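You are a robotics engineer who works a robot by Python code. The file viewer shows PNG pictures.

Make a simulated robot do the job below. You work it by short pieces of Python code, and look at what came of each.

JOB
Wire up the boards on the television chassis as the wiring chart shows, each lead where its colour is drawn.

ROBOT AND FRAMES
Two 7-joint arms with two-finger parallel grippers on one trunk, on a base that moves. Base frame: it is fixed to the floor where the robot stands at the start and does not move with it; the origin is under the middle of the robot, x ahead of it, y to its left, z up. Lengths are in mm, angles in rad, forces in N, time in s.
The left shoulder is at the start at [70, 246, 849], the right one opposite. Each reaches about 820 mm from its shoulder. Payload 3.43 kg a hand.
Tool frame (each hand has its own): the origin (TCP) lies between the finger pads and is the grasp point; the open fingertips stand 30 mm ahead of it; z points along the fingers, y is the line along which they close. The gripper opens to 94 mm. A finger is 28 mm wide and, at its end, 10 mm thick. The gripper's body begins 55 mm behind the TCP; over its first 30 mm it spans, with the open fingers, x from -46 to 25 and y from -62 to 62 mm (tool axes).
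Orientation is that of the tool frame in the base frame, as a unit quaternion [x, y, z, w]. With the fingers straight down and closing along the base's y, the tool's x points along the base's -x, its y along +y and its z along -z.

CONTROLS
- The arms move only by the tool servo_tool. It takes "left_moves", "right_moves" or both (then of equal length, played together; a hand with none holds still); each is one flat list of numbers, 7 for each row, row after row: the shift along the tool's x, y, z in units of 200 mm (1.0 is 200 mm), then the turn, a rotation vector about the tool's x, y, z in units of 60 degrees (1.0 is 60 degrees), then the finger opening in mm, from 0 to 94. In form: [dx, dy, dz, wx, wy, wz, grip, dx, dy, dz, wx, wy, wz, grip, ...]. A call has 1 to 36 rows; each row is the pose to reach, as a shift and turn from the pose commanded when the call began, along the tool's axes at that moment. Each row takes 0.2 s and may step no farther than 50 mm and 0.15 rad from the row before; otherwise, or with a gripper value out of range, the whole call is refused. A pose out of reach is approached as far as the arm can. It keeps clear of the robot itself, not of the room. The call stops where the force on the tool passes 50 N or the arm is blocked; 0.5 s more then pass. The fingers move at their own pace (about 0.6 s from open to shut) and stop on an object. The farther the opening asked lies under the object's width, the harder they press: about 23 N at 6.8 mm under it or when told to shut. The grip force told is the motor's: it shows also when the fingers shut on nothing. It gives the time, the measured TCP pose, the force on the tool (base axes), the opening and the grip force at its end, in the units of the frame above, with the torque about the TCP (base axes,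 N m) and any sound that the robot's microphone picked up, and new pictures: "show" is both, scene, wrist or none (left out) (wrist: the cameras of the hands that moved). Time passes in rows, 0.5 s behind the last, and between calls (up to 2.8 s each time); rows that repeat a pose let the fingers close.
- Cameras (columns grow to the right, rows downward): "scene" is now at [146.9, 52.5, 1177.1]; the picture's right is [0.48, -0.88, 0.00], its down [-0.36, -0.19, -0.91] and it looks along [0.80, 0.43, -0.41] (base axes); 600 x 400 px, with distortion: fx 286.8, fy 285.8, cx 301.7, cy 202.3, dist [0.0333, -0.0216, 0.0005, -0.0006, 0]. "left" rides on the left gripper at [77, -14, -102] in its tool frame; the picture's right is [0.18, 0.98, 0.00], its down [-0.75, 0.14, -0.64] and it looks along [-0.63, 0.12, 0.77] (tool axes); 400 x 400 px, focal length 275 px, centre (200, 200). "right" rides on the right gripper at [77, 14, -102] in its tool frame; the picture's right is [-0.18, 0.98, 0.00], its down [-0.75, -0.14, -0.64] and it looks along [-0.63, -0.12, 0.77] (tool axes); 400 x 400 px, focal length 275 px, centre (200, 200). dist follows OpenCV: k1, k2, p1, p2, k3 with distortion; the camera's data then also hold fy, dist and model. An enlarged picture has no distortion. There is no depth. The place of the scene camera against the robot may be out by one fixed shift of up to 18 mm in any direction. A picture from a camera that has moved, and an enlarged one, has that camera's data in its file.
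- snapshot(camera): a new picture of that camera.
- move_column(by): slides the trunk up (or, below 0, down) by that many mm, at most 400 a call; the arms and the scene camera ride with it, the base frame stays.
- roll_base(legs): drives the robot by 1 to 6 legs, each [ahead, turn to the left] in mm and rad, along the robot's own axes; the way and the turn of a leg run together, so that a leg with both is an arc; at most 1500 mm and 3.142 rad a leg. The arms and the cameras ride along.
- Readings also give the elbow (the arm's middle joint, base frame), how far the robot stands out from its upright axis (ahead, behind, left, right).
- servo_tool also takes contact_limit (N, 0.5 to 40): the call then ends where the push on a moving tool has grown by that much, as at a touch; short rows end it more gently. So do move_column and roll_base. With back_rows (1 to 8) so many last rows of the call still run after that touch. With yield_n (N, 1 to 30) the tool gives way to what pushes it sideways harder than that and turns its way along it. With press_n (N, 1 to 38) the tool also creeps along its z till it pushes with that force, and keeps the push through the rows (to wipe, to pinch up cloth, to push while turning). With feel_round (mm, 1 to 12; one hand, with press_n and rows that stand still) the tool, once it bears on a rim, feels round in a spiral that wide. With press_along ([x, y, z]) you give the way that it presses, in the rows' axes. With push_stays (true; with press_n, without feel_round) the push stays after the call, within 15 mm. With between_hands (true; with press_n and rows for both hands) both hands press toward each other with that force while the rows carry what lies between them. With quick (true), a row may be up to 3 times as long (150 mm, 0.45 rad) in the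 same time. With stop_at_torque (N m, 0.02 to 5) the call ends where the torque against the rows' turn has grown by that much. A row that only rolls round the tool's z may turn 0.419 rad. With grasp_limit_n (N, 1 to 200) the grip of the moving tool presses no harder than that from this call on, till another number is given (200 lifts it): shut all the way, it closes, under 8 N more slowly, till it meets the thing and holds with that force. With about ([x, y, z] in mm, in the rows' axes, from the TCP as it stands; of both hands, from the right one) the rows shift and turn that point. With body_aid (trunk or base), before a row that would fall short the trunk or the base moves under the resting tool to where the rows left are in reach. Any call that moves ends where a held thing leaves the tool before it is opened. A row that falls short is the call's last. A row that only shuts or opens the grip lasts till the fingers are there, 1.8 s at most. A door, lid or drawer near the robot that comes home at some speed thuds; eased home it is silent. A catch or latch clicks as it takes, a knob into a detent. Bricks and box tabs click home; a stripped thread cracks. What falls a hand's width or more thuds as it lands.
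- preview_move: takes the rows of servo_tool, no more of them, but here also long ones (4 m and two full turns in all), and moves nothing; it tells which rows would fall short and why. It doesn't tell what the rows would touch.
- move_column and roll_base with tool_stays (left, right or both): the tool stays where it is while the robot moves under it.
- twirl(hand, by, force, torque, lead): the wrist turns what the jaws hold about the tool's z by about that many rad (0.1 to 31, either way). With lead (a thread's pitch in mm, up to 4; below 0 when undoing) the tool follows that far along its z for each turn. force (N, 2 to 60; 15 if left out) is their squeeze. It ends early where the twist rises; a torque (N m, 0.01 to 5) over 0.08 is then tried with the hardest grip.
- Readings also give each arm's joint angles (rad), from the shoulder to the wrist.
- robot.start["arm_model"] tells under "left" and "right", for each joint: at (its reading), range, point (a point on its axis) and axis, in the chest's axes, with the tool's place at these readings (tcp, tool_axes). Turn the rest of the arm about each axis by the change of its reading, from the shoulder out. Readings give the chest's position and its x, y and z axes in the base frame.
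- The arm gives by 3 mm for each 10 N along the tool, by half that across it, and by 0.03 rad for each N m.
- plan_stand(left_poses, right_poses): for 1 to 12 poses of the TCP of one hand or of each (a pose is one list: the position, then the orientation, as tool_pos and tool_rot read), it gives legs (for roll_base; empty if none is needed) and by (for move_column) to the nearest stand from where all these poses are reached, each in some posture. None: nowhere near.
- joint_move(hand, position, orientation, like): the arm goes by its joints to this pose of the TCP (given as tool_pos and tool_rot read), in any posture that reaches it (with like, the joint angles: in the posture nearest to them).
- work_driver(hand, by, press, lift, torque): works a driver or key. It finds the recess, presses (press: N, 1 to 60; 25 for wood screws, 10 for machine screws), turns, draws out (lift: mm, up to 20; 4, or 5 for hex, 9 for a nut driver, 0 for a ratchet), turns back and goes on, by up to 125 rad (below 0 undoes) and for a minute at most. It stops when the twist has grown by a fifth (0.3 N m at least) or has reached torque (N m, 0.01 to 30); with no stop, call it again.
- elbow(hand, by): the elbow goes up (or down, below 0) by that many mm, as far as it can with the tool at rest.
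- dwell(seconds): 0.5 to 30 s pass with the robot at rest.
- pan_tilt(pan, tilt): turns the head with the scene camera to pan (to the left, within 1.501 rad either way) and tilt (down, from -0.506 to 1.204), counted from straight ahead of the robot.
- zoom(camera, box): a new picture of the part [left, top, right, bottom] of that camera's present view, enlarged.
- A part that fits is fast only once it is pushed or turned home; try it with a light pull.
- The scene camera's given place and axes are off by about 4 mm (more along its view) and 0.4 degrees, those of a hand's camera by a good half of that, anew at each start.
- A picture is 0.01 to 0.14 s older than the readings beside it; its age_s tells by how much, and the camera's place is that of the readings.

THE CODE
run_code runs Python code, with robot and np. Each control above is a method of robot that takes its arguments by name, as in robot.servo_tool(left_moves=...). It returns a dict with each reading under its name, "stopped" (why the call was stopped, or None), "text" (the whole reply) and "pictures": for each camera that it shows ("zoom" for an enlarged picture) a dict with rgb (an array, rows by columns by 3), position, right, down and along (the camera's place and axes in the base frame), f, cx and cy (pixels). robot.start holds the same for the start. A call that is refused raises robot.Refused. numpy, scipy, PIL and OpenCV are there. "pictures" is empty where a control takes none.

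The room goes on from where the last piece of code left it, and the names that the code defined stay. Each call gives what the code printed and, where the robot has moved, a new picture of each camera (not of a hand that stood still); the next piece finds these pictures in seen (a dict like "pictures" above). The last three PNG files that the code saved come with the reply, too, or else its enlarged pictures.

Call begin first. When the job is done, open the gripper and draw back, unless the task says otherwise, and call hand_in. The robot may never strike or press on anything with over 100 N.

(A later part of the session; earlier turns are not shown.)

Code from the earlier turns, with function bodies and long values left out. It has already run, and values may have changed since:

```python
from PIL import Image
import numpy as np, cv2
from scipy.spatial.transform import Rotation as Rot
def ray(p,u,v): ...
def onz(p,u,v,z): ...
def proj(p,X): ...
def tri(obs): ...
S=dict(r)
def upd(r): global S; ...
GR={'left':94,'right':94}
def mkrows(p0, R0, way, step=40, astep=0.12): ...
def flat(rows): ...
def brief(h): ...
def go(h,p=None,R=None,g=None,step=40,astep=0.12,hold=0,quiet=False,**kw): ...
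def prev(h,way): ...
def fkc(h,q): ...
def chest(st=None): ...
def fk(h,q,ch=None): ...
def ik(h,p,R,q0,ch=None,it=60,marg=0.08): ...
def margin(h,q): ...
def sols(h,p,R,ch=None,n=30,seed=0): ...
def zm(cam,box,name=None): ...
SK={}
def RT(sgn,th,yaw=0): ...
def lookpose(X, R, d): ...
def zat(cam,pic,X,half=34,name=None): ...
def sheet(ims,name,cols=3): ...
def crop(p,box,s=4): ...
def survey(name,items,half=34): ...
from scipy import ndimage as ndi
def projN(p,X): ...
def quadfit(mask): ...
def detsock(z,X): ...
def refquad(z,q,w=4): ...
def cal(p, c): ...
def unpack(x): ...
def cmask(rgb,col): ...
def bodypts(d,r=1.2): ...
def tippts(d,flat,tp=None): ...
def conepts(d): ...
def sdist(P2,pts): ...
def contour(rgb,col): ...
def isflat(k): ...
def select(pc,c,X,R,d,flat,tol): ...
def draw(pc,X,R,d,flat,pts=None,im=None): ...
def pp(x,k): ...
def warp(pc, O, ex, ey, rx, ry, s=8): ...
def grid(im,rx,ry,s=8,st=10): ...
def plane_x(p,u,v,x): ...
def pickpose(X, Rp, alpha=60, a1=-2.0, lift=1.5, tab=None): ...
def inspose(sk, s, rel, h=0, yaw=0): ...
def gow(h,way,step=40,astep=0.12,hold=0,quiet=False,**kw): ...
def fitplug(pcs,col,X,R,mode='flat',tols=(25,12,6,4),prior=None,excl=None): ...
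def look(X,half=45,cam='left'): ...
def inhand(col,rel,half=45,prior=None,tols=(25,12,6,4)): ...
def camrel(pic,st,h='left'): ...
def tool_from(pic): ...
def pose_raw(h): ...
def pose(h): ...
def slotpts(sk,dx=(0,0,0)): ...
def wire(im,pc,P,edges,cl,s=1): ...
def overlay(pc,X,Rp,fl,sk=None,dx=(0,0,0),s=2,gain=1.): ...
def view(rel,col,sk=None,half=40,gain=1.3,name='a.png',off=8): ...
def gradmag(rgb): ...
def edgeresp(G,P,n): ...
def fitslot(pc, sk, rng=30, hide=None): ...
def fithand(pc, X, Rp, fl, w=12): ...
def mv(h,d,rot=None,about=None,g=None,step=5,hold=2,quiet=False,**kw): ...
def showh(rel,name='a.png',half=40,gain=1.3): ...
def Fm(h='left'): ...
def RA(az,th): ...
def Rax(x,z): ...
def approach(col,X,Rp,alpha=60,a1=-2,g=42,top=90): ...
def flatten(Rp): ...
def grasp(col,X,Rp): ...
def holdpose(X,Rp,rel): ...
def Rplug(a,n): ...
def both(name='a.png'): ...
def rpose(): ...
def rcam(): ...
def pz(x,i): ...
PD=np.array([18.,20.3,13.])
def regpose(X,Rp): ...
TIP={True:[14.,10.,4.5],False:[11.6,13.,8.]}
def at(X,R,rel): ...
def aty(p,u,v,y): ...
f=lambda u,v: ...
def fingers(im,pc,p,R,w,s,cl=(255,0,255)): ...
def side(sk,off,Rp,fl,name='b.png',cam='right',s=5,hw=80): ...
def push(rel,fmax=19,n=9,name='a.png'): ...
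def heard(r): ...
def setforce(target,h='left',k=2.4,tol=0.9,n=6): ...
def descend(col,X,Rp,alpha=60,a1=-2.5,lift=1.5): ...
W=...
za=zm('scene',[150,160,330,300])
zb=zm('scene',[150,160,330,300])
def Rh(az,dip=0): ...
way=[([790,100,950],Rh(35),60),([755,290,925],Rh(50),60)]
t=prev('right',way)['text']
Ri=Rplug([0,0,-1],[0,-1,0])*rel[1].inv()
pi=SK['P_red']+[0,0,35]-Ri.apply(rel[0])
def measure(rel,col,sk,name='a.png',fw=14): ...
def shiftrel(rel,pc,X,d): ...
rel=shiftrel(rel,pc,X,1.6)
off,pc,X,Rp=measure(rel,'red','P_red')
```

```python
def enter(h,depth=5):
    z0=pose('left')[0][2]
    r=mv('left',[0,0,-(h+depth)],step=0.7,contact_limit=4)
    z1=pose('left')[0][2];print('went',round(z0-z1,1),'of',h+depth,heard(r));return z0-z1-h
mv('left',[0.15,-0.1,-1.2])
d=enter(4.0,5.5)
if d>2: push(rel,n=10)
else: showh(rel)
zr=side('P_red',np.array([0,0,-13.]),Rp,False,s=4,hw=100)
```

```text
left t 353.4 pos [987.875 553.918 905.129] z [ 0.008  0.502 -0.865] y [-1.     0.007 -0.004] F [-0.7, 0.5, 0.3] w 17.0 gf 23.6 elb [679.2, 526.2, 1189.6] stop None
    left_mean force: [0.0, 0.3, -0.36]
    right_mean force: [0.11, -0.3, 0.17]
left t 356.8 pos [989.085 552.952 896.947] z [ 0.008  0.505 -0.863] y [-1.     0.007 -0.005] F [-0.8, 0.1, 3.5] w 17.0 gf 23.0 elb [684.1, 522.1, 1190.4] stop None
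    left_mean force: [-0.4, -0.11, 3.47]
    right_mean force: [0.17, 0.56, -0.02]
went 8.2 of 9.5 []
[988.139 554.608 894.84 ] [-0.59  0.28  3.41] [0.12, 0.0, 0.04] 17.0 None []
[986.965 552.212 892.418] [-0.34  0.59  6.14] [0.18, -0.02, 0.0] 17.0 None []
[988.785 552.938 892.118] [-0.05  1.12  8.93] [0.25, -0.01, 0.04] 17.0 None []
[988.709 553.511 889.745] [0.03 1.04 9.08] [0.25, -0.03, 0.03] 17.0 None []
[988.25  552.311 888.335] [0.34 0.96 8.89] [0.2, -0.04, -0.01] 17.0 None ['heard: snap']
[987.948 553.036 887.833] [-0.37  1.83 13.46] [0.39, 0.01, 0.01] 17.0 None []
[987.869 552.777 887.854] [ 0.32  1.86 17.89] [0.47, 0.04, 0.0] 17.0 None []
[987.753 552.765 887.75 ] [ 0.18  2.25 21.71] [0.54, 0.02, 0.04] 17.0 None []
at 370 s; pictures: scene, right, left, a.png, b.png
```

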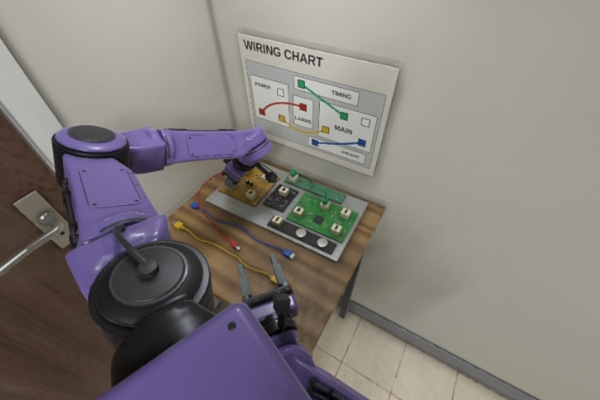

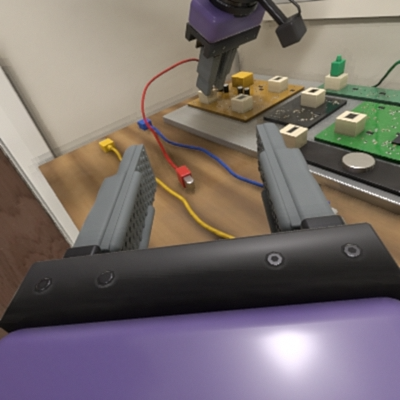

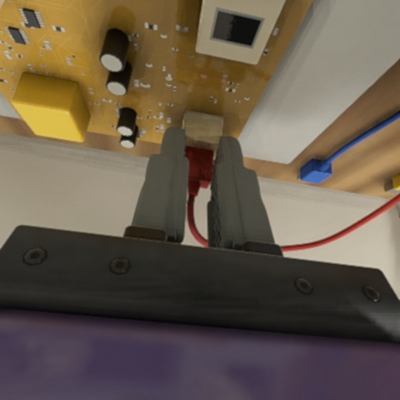

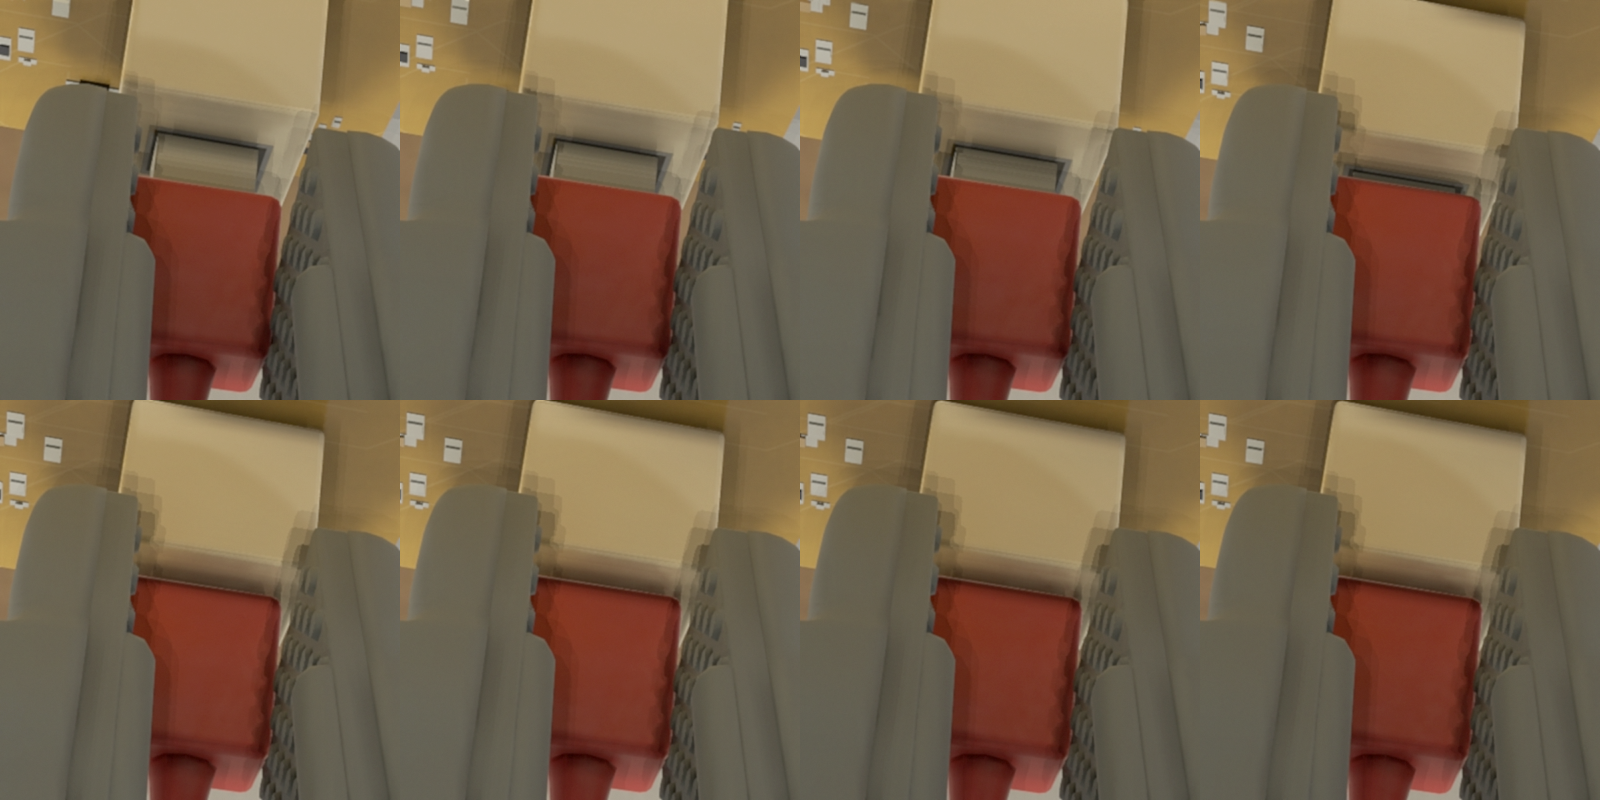

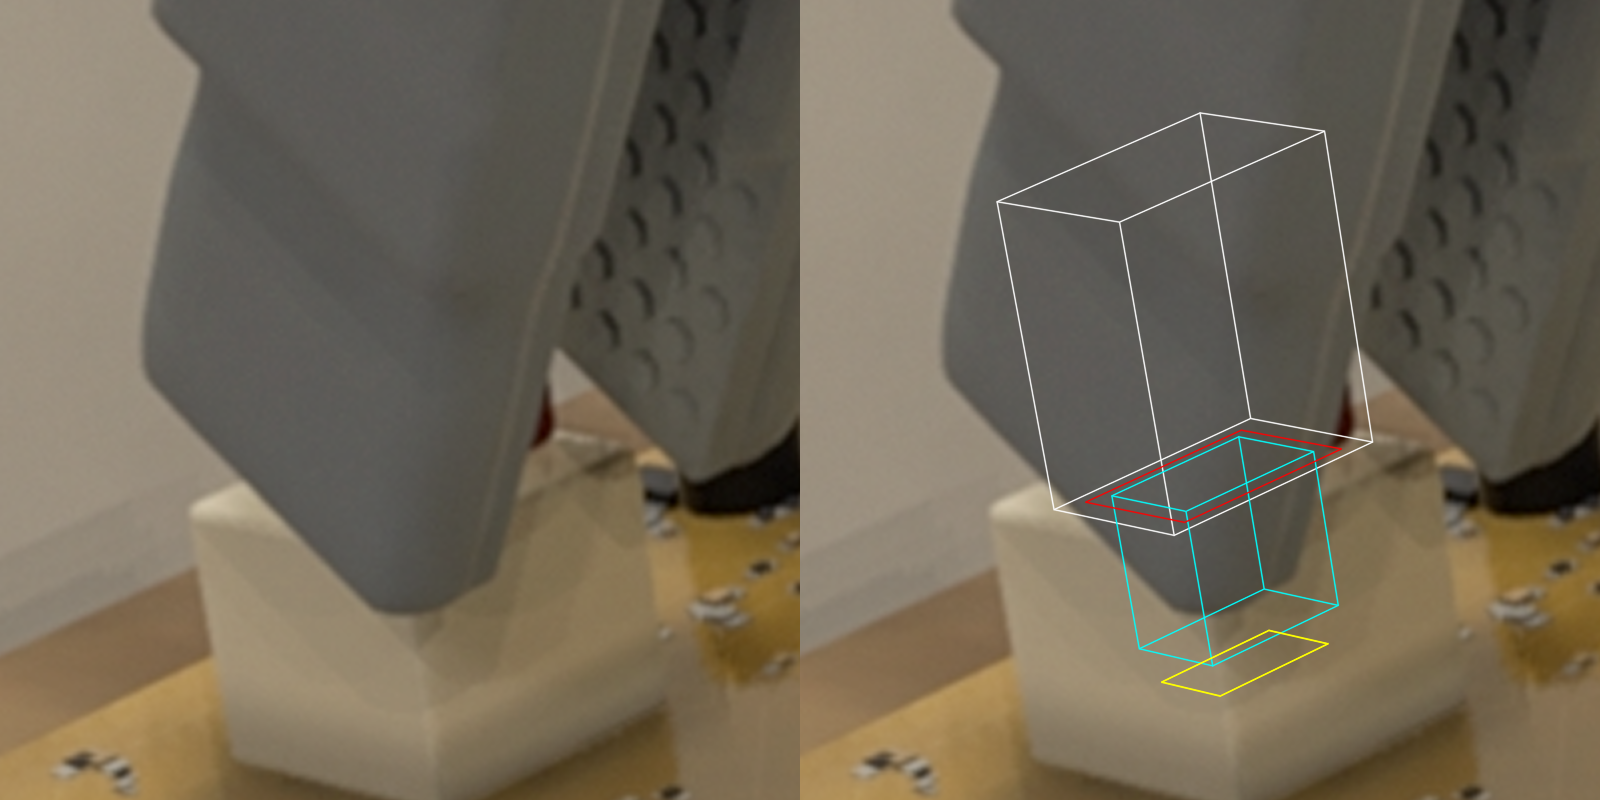

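```python
def release(g=36,back=40):
    setforce(0);p0=pose('left')[0];setforce(-3,n=3);print('pull',Fm());setforce(1.5,n=3)
    mv('left',[0,0,0],g=g,hold=3,quiet=True)
    p,R=pose('left');mv('left',R.apply([0,0,-back])+[0,0,5],step=8,quiet=True,contact_limit=6);brief('left')
release()
zr=side('P_red',np.array([0,0,-13.]),Rp,False,'a.png',s=4,hw=100)
zB=look([830,420,830],34,'right')
gow('right',[([790,100,960],Rh(35))],step=25)
go('left',[930,470,1040],RA(-90,0),step=20,astep=0.08)
go('left',[860,440,1000],RA(-100,25),step=20,astep=0.08,hold=2);print(S['left_joint angles'])
pc=look([830,420,830],40)
sheet([zB,pc,zm('scene',[150,160,330,300])],'b.png')
```

```text
F [-0.61  2.19 13.6 ] []
  F [-0.07 -0.01  2.99] []
  F [-0.06 -0.68  0.52] []
  F [-1.06 -1.4  -2.13] []
pull [-1.06 -1.4  -2.13]
  F [-0.74 -0.8  -0.44] []
  F [ 0.27 -1.38  2.38] []
left t 382.1 pos [988.154 534.496 925.734] z [ 0.003  0.502 -0.865] y [-1.     0.008  0.001] F [-0.7, -1.2, -0.7] w 36.2 gf 0.0 elb [681.1, 525.4, 1188.2] stop None
right t 384.3 pos [788.5 100.4 959.3] z [0.823 0.568 0.   ] y [ 0.568 -0.823 -0.001] F [-0.3, -0.2, 0.3] w 60.3 gf 0.2 elb [572.2, -335.5, 1013.0] stop None
left t 386.4 pos [ 929.324  467.452 1041.136] z [ 0.003  0.004 -1.   ] y [-1.    -0.001 -0.003] F [-0.9, 0.5, -0.1] w 36.2 gf 0.1 elb [604.9, 543.4, 1197.3] stop None
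left t 388.2 pos [861.29  440.682 999.291] z [-0.076 -0.418 -0.905] y [-0.985  0.173  0.002] F [-0.3, -0.2, 0.6] w 36.2 gf 0.0 elb [538.9, 538.9, 1167.7] stop None
[1.751, 2.204, 1.403, 1.95, 1.264, 1.957, -2.227]
at 388 s; pictures: scene, right, left, a.png, b.png
```

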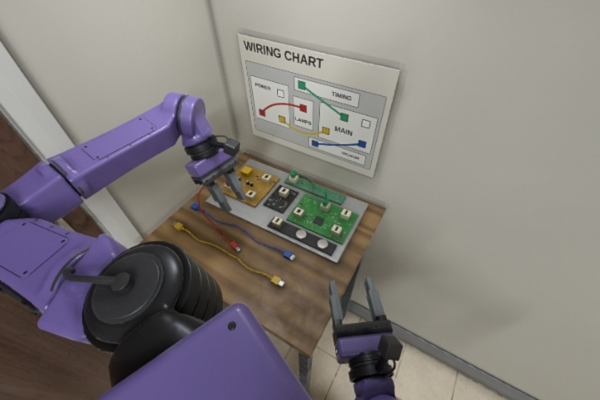

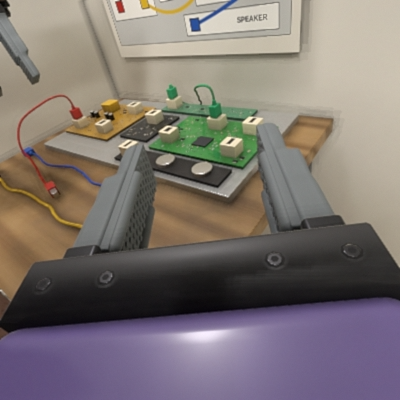

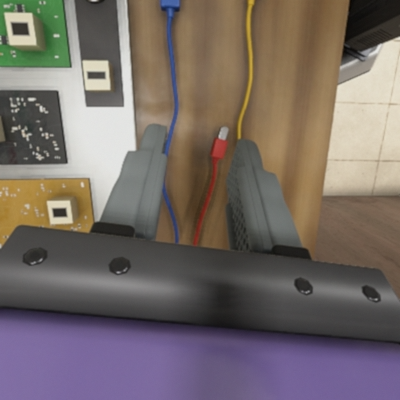

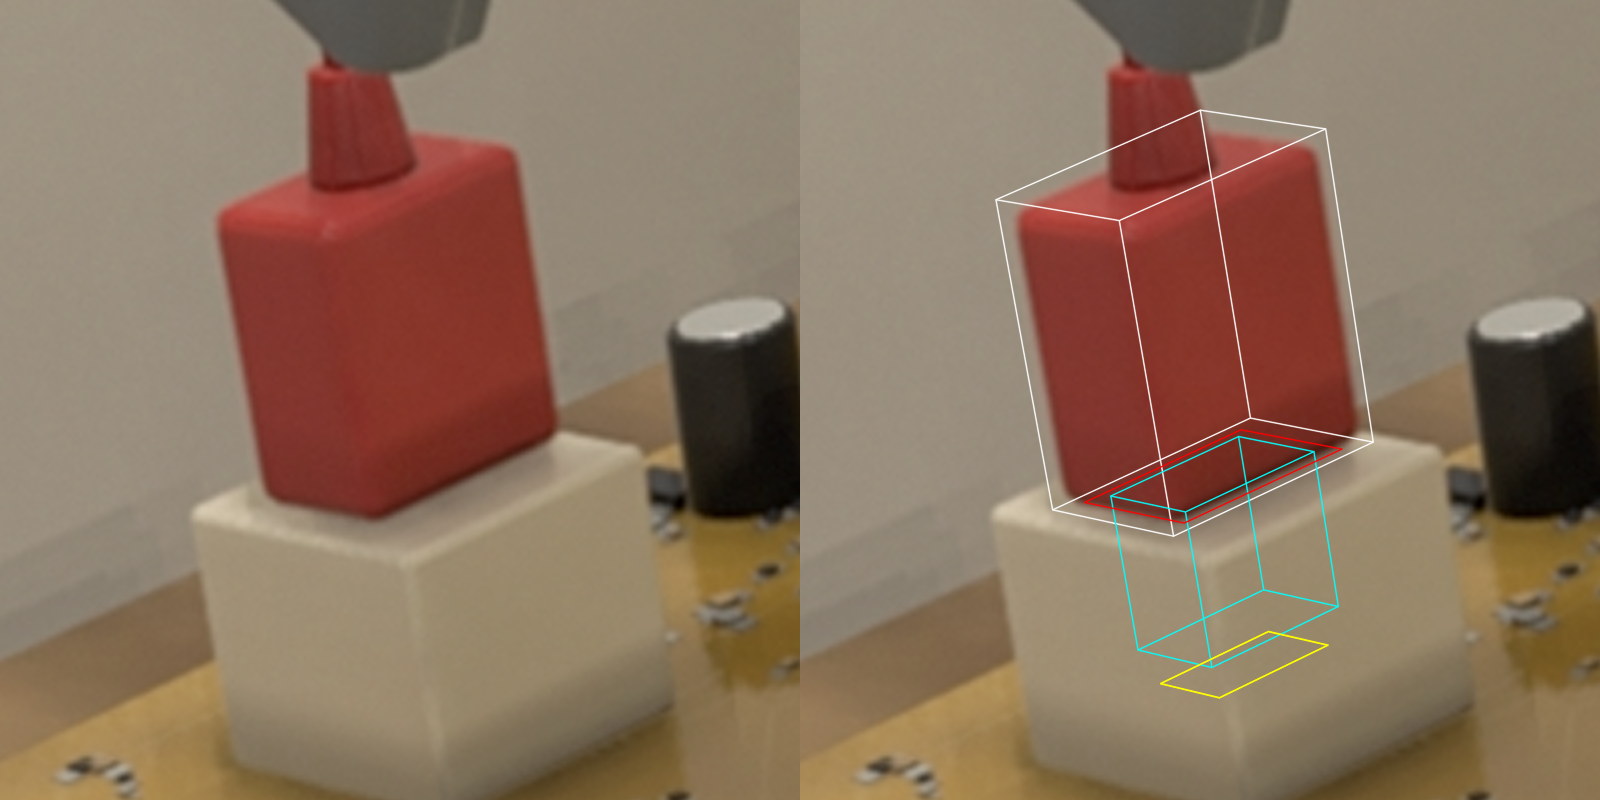

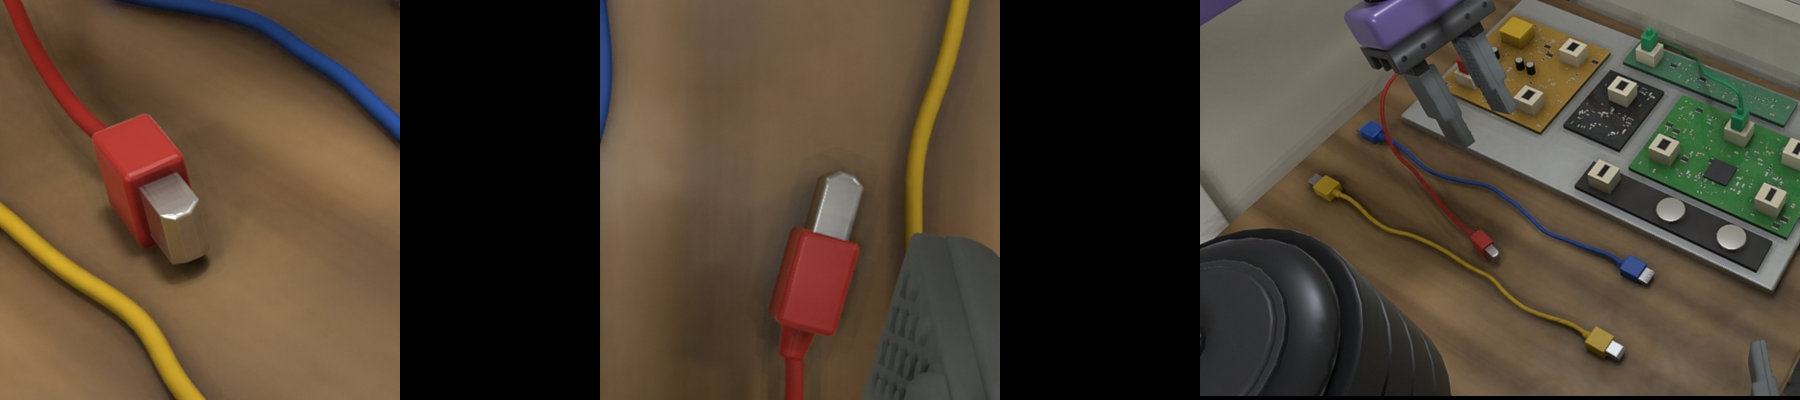

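```python
def centroid(pc,col,it=16):
    m=ndi.binary_opening(cmask(pc['rgb'],col),iterations=it);lab,n=ndi.label(m)
    i=1+np.argmax([(lab==k).sum() for k in range(1,n+1)]);v,u=ndi.center_of_mass(lab==i);return u,v
def cmask(rgb,col):
    im=cv2.GaussianBlur(rgb.astype(np.float32),(0,0),0.9)+4
    R_,G_,B_=im[...,0],im[...,1],im[...,2]
    if col=='blu': return (B_-R_)/(B_+R_)>0.13
    if col=='grn': return ((G_-R_)/(G_+R_)>0.14)&(G_>B_)
    if col=='red': return ((R_-G_)/(R_+G_)>0.30)&((G_-B_)/(R_+B_)<0.085)
    if col=='yel': return ((G_-B_)/(G_+B_)>0.36)&(G_/R_>0.62)
X0=onz(pc,*centroid(pc,'red'),829)
def Redge(az):
    a=np.array([np.cos(np.radians(az)),np.sin(np.radians(az)),0]);m=np.array([0,0,1.])
    return Rot.from_matrix(np.c_[m,a,np.cross(m,a)])
X,Rp,ims,x,e=fitplug([pc],'red',X0,Redge(255),prior=[20,20,1,.02,.02,.5]);print(X,Rp.as_matrix(),e)
X1=onz(zB,*centroid(zB,'red'),829)
X2,Rp2,ims2,x,e=fitplug([zB],'red',X1,Rp,prior=[20,20,5,.03,.03,.3]);print(X2,Rp2.as_matrix(),e)
# pitch free, from the side camera
def fitfree(pc,col,X,R,prior,tols=(10,6,4)):
    return fitplug([pc],col,X,R,mode='hand',prior=prior,tols=tols)
X2,Rp2,ims2,x,e=fitfree(zB,'red',X2,Rp,[5,5,5,.01,.1,.2]);print(X2,Rp2.as_matrix(),e)
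sheet(ims+ims2,'a.png')
def edgepose(X,Rp,alpha=60,a1=-1.5,lift=5.5):
    a=Rp.apply([0,1,0]);a[2]=0
    return pickpose(X,Rplug(a,[0,0,1]),alpha,a1,lift,tab=X[2]-9)
p,R=edgepose(X,Rp);print(p)
way=[(p+[0,0,80],R,24),(p,R,24),(p+[20,0,100],R,0),([950,420,1000],RA(225,10),0),([990,415,970],RA(195,-22),0),([1027,415,930],RA(180,-30),0),([1027,415,890],RA(180,-30),0)]
print(prev('left',way)['text'])
```

```text
[825.904 436.804 828.164] [[ 0.086 -0.263  0.961]
 [-0.024 -0.965 -0.262]
 [ 0.996 -0.    -0.09 ]] 1.247125798025883
[832.651 444.253 827.75 ] [[ 0.069 -0.31   0.948]
 [-0.022 -0.951 -0.309]
 [ 0.997  0.    -0.072]] 2.716269253888591
[834.253 446.639 824.604] [[-0.193 -0.254  0.948]
 [-0.203 -0.935 -0.292]
 [ 0.96  -0.249  0.129]] 1.8804650025278247
[831.299 456.561 851.788]
every row is in reach
at 388 s; pictures: scene, a.png
```

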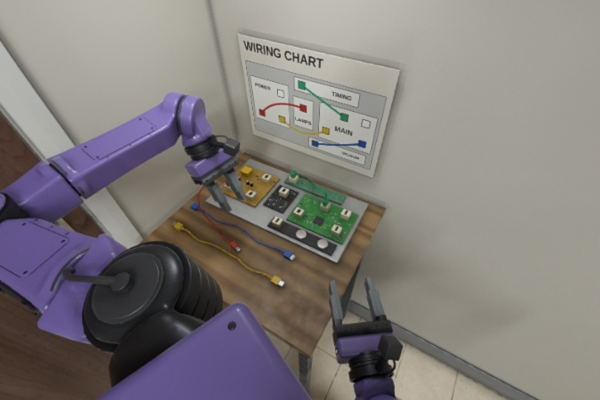

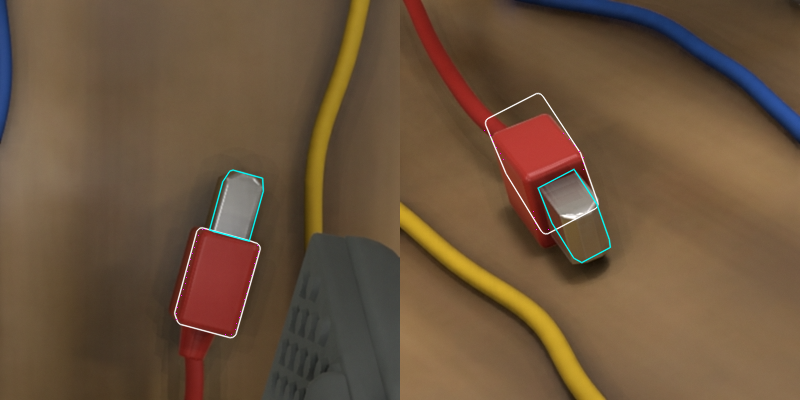

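```python
for q,pts in ((pc,[(215,280),(180,290),(165,290),(150,290),(262,280),(270,280)]),(zB,[(140,140),(115,180),(135,225),(110,215),(100,220),(195,150)])):
    im=cv2.GaussianBlur(q['rgb'].astype(np.float32),(0,0),1.5)+4
    for u,v in pts:
        R_,G_,B_=im[v,u];print((u,v),im[v,u].round(),round((R_-G_)/(R_+G_),2),round((G_-B_)/(R_+B_),3))
def cmask(rgb,col):
    im=cv2.GaussianBlur(rgb.astype(np.float32),(0,0),0.9)+4
    R_,G_,B_=im[...,0],im[...,1],im[...,2]
    if col=='blu': return (B_-R_)/(B_+R_)>0.13
    if col=='grn': return ((G_-R_)/(G_+R_)>0.14)&(G_>B_)
    if col=='red': return ((R_-G_)/(R_+G_)>0.29)
    if col=='yel': return ((G_-B_)/(G_+B_)>0.36)&(G_/R_>0.62)
X,Rp,ims,x,e=fitplug([pc],'red',X0,Redge(255),prior=[20,20,1,.02,.02,.5]);print(X,Rp.as_matrix(),e)
X1=onz(zB,143,178,829)
X2,Rp2,ims2,x,e=fitfree(zB,'red',X1,Rp,[5,5,5,.02,.05,.1],(25,12,6,4));print(X2,Rp2.as_matrix(),e)
sheet(ims+ims2+[np.dstack([cmask(q['rgb'],'red')*255]*3).astype(np.uint8) for q in (pc,zB)],'a.png',4)
```

```text
(215, 280) [148.  58.  54.] 0.43 0.022
(180, 290) [99. 43. 31.] 0.39 0.091
(165, 290) [70. 59. 47.] 0.09 0.096
(150, 290) [80. 65. 50.] 0.11 0.116
(262, 280) [80. 64. 47.] 0.11 0.136
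(270, 280) [83. 66. 47.] 0.12 0.144
(140, 140) [187.  65.  56.] 0.48 0.035
(115, 180) [136.  59.  41.] 0.4 0.104
(135, 225) [123.  42.  29.] 0.49 0.086
(110, 215) [76. 59. 39.] 0.13 0.171
(100, 220) [110.  84.  58.] 0.13 0.153
(195, 150) [101.  80.  56.] 0.12 0.147
[826.612 436.458 828.786] [[ 0.004 -0.272  0.962]
 [-0.001 -0.962 -0.272]
 [ 1.     0.    -0.004]] 0.5833884258187579
[830.39  439.96  825.573] [[ 0.008 -0.285  0.958]
 [ 0.041 -0.958 -0.285]
 [ 0.999  0.042  0.005]] 0.5122803467331427
at 388 s; pictures: a.png
```

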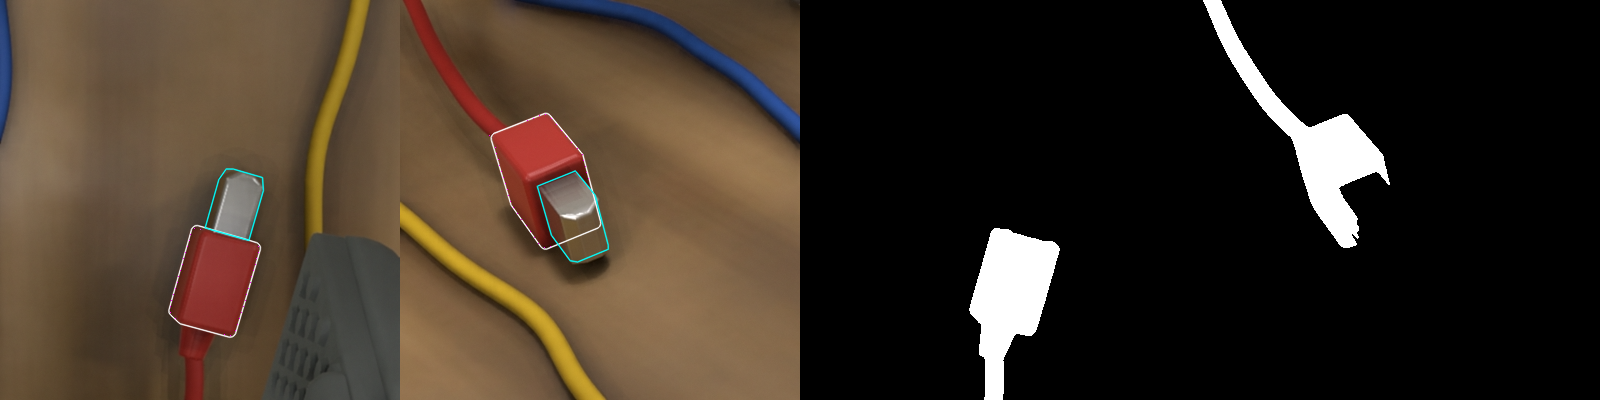

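```python
p,R=edgepose(X,Rp,56,-2.5);print(p,p-190*R.apply([0,0,1]))
go('left',p+[0,-10,90],R,g=26,step=15,astep=0.06)
print(S['left_joint angles'],S['stands out'])
go('left',p+[0,0,28],R,hold=3,step=12,contact_limit=4)
pc=look(X,45);X,Rp,ims,x,e=fitplug([pc],'red',X,Rp,prior=[20,20,2,.02,.02,.5]);print(X,Rp.as_matrix(),e)
sheet(ims+[zm('scene',[150,160,330,300]),look(X+[20,60,30],50,'right')],'a.png')
```

```text
[831.925 455.264 853.669] [874.757 606.846 959.915]
left t 390.7 pos [831.794 445.763 944.087] z [-0.224 -0.799 -0.558] y [-0.963  0.271 -0.001] F [0.2, 0.1, 0.0] w 26.2 gf 0.0 elb [556.8, 538.3, 1153.1] stop None
[1.815, 2.138, 1.058, 1.599, 1.613, 2.086, -2.735] [374.0, 272.0, 742.0, 360.0]
left t 393.9 pos [830.129 455.158 881.507] z [-0.226 -0.795 -0.563] y [-0.963  0.27   0.005] F [-0.8, 0.1, -0.5] w 26.2 gf 0.1 elb [582.8, 537.4, 1140.3] stop None
[826.331 437.077 827.998] [[ 0.015 -0.27   0.963]
 [-0.004 -0.963 -0.269]
 [ 1.    -0.    -0.016]] 1.0590681305861338
at 394 s; pictures: scene, right, left, a.png
```

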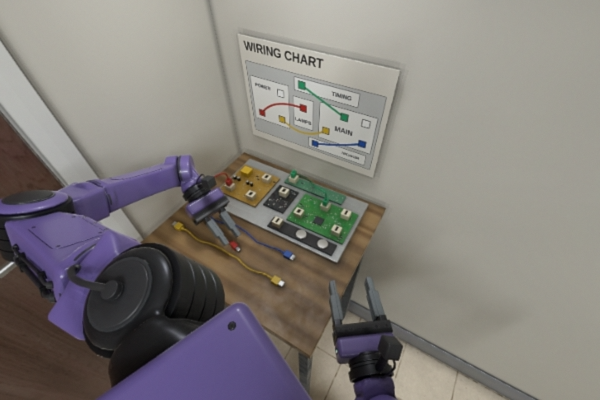

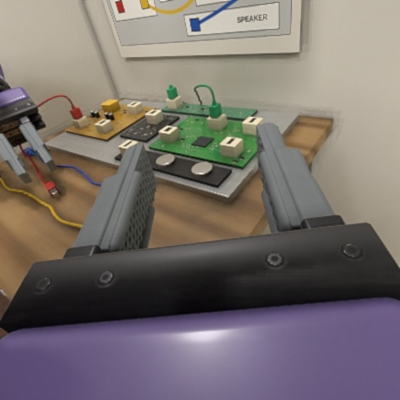

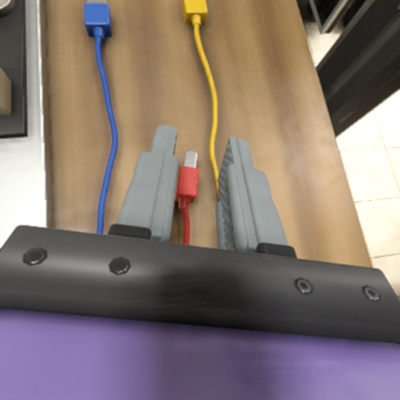

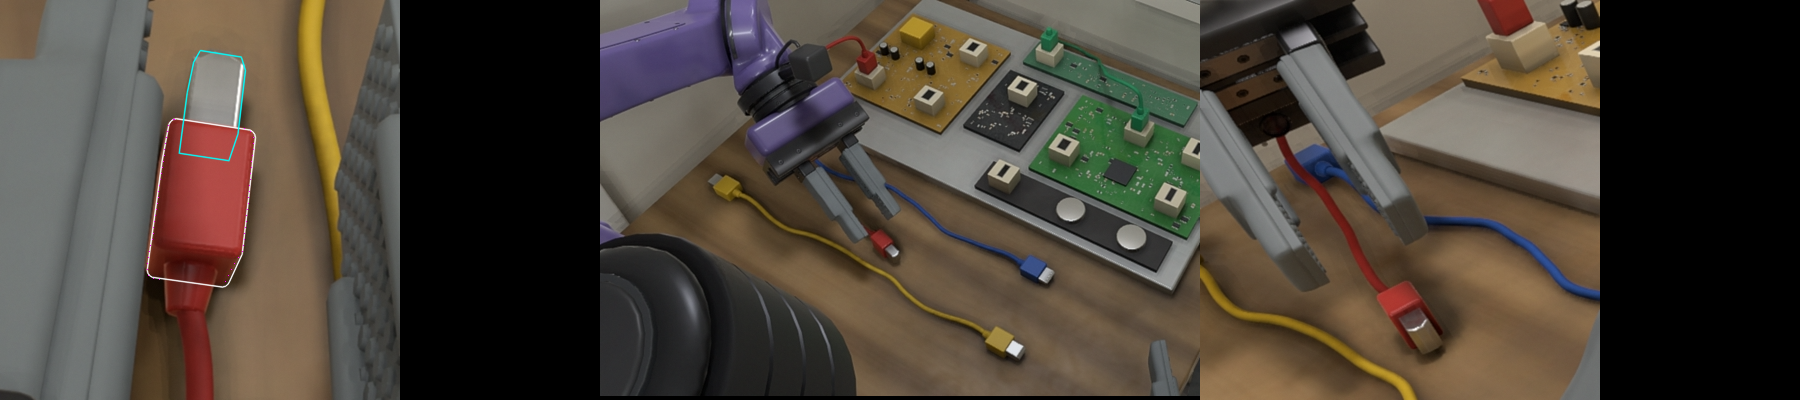

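```python
p,R=edgepose(X,Rp,56,-2.5);p[2]=853.6
go('left',p+[0,0,8],R,hold=3,step=5,contact_limit=3)
pc=look(X,45);X,Rp,ims,x,e=fitplug([pc],'red',X,Rp,prior=[20,20,2,.02,.02,.5]);print(X,Rp.as_matrix(),e)
p,R=edgepose(X,Rp,56,-2.5);p[2]=853.6
go('left',p,R,hold=3,step=1.5,contact_limit=3)
pc=look(X,45);X,Rp,ims,x,e=fitplug([pc],'red',X,Rp,prior=[20,20,2,.02,.02,.5]);print(X,Rp.as_matrix(),e)
p,R=pose('left');print(R.inv().apply(X-p),(R.inv()*Rp).as_matrix())
zq=look(X,34,'right')
sheet(ims+[zq],'a.png')
```

```text
left t 395.5 pos [833.755 457.157 862.236] z [-0.224 -0.8   -0.556] y [-0.962  0.272 -0.003] F [0.4, 0.1, -0.2] w 26.2 gf 0.1 elb [594.1, 536.3, 1138.9] stop None
[827.548 438.058 828.509] [[-0.004 -0.271  0.963]
 [ 0.001 -0.963 -0.271]
 [ 1.    -0.     0.004]] 0.5828079394002393
left t 397.5 pos [831.215 454.77  852.63 ] z [-0.223 -0.801 -0.556] y [-0.963  0.271 -0.004] F [-0.1, 0.8, 0.1] w 26.2 gf 0.0 elb [595.9, 536.3, 1135.1] stop None
[826.158 436.499 828.408] [[ 0.    -0.266  0.964]
 [-0.    -0.964 -0.266]
 [ 1.    -0.    -0.   ]] 0.6534068467030435
[-9.591  0.016 29.226] [[ 0.831  0.556 -0.006]
 [-0.004 -0.005 -1.   ]
 [-0.556  0.831 -0.002]]
at 398 s; pictures: scene, right, left, a.png
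```

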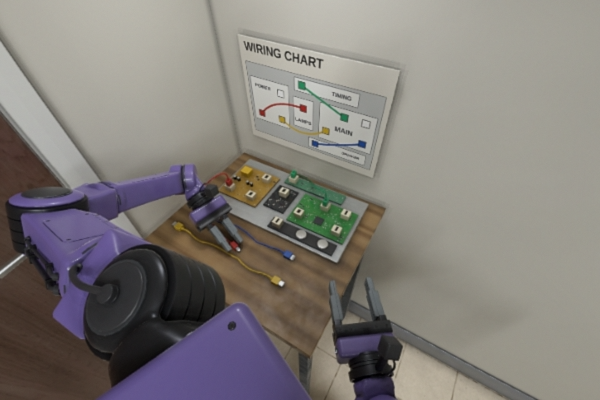

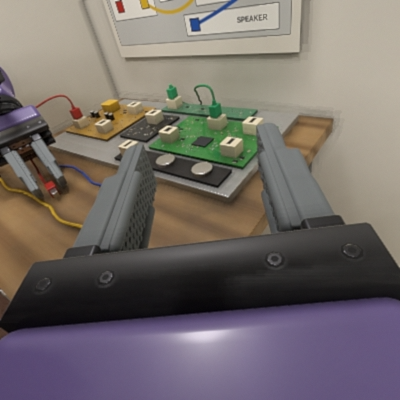

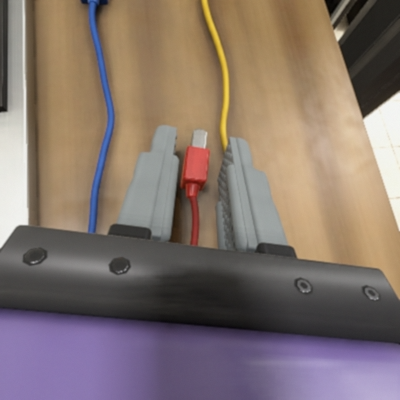

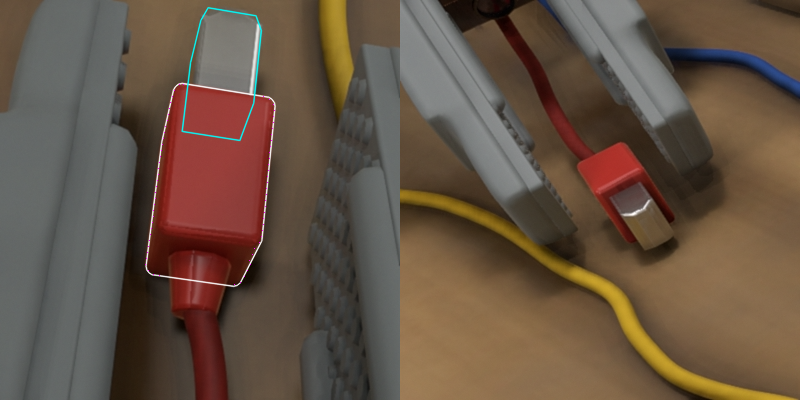

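```python
def grasp_edge(X,Rp):
    p,R=pose('left');Xt=R.inv().apply(X-p);Rt=R.inv()*Rp
    w=Rt.apply([0,0,1]);fix=Rot.align_vectors([[0,np.sign(w[1]),0]],[w])[0];Xt[1]=0.5
    mv('left',[0,0,0],g=17,hold=2,quiet=True);mv('left',[0,0,0],g=0,hold=4)
    return (Xt,fix*Rt)
rel=grasp_edge(X,Rp);assert 10<S['left_width']<14
mv('left',[0,-3,40],step=6)
pc,X,Rp=view(rel,'red',name='b.png')
Rfin=Rot.from_matrix(np.c_[[-1,0,0],[0,0,-1],[0,-1,0]])
def finpose(sk,Rfin,rel,h): 
    R=Rfin*rel[1].inv();return SK[sk]+[0,0,h]-R.apply(rel[0]),R
pi,Ri=finpose('L_red',Rfin,rel,36)
W=[at([870,420,950],RA(250,40),rel),at([950,410,970],RA(225,5),rel),at([1010,412,945],RA(195,-25),rel),(pi+[-5,0,20],Ri),(pi,Ri)]
t=prev('left',[(a,b,0) for a,b in W])['text'];print(t);assert 'every' in t
gow('left',W[:2],step=12,astep=0.06,hold=1);print(S['left_joint angles'])
za=zm('scene',[180,140,360,280])
gow('left',W[2:4],step=10,astep=0.05,hold=2,contact_limit=5);print(S['left_joint angles'])
zb=zm('scene',[180,140,360,280]);sheet([za,zb],'a.png')
```

```text
left t 399.9 pos [831.587 455.035 852.147] z [-0.223 -0.801 -0.556] y [-0.963  0.271 -0.004] F [0.0, -0.8, 0.1] w 12.2 gf 23.1 elb [599.0, 533.2, 1135.4] stop None
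    left_mean force: [-0.05, -0.08, -0.08]
    right_mean force: [0.15, 0.04, 0.01]
left t 401.8 pos [831.754 452.283 893.299] z [-0.225 -0.8   -0.557] y [-0.962  0.273 -0.003] F [-0.1, 0.1, -0.9] w 12.2 gf 22.7 elb [579.7, 538.5, 1144.6] stop None
    left_mean force: [-0.17, -0.05, 0.39]
    right_mean force: [0.12, -0.04, 0.05]
plug [826.178 434.186 869.053] axis [-0.273 -0.962 -0.001] width [-0.003 -0.     1.   ] zoomf 1373.4 215.0 415.0
every row is in reach
left t 406.7 pos [947.163 404.096 998.694] z [-0.062 -0.06  -0.996] y [-0.709  0.705  0.002] F [-0.1, 0.3, -0.4] w 12.2 gf 23.0 elb [643.4, 534.8, 1187.5] stop None
[1.74, 1.836, 1.401, 1.894, 0.965, 1.963, -2.539]
left t 412.3 pos [1016.453  413.546  933.52 ] z [ 0.559  0.003 -0.829] y [-0.001  1.     0.003] F [0.1, -0.1, 0.1] w 12.2 gf 23.6 elb [610.8, 539.3, 1178.7] stop None
[1.693, 1.948, 1.166, 2.016, 0.777, 0.965, -2.726]
at 412 s; pictures: scene, right, left, b.png, a.png
```

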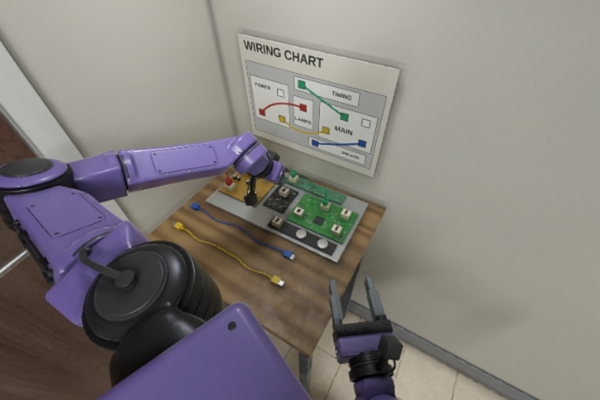

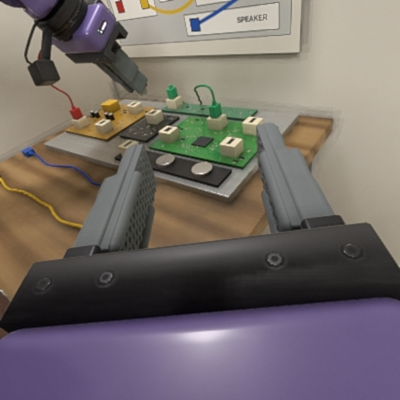

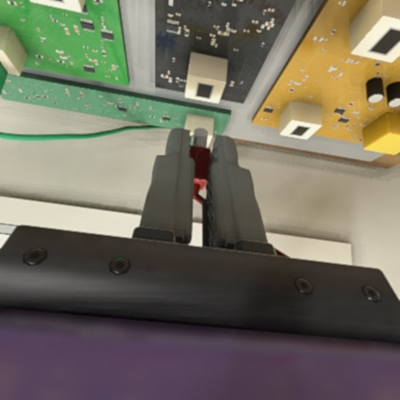

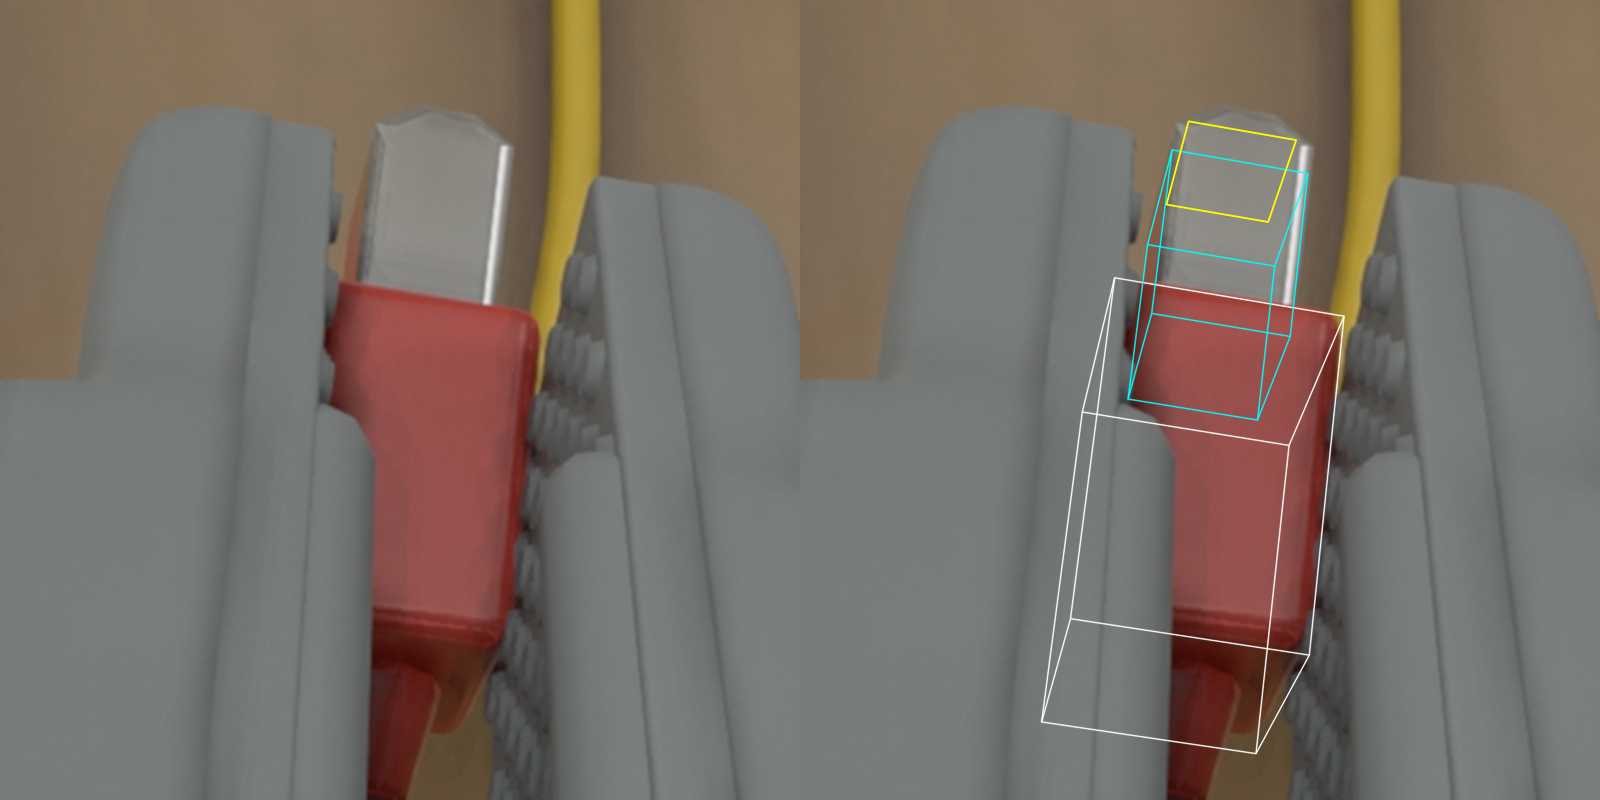

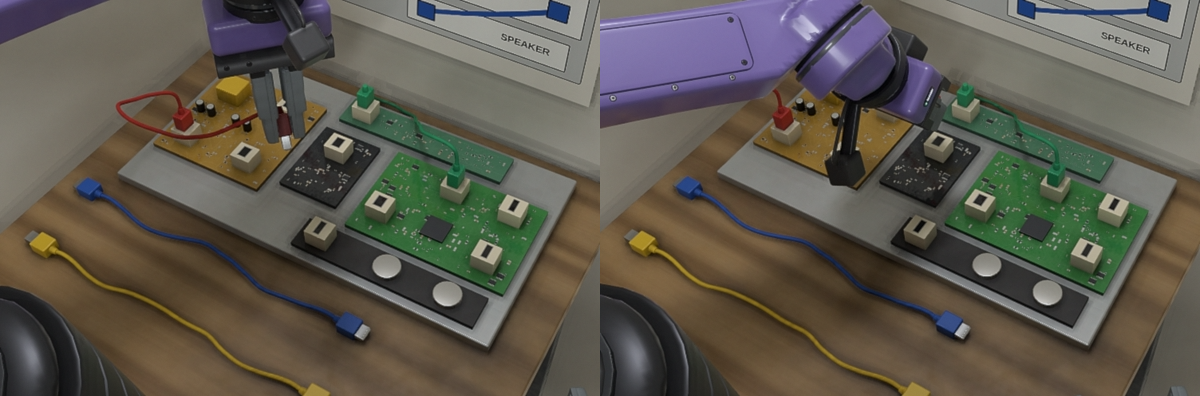

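```python
rel=shiftrel(rel,pc,X,0) if False else rel
rel=(rel[0]+np.array([0.53,0.1,-0.85])*2.0+[0,0.15,0],rel[1])
pi,Ri=finpose('L_red',Rfin,rel,36)
go('left',pi,Ri,step=5,hold=3,contact_limit=4)
off,pc,X,Rp=measure(rel,'red','L_red')
zr=side('L_red',off,Rp,False,s=4,hw=100)
```

```text
left t 414.0 pos [1025.338  414.283  914.761] z [ 0.552 -0.002 -0.834] y [ 0.001  1.    -0.002] F [-0.7, 0.4, 0.2] w 12.2 gf 22.9 elb [626.0, 541.8, 1176.2] stop None
slot dx [-0.506 -1.037 -0.557] rms 0.17 tip-slot [ 0.978  1.137 15.182] los [ 0.868  0.081 -0.491] axis [-0.005 -0.002 -1.   ] width [-1.     0.001  0.005]
at 414 s; pictures: scene, right, left, a.png, b.png
```

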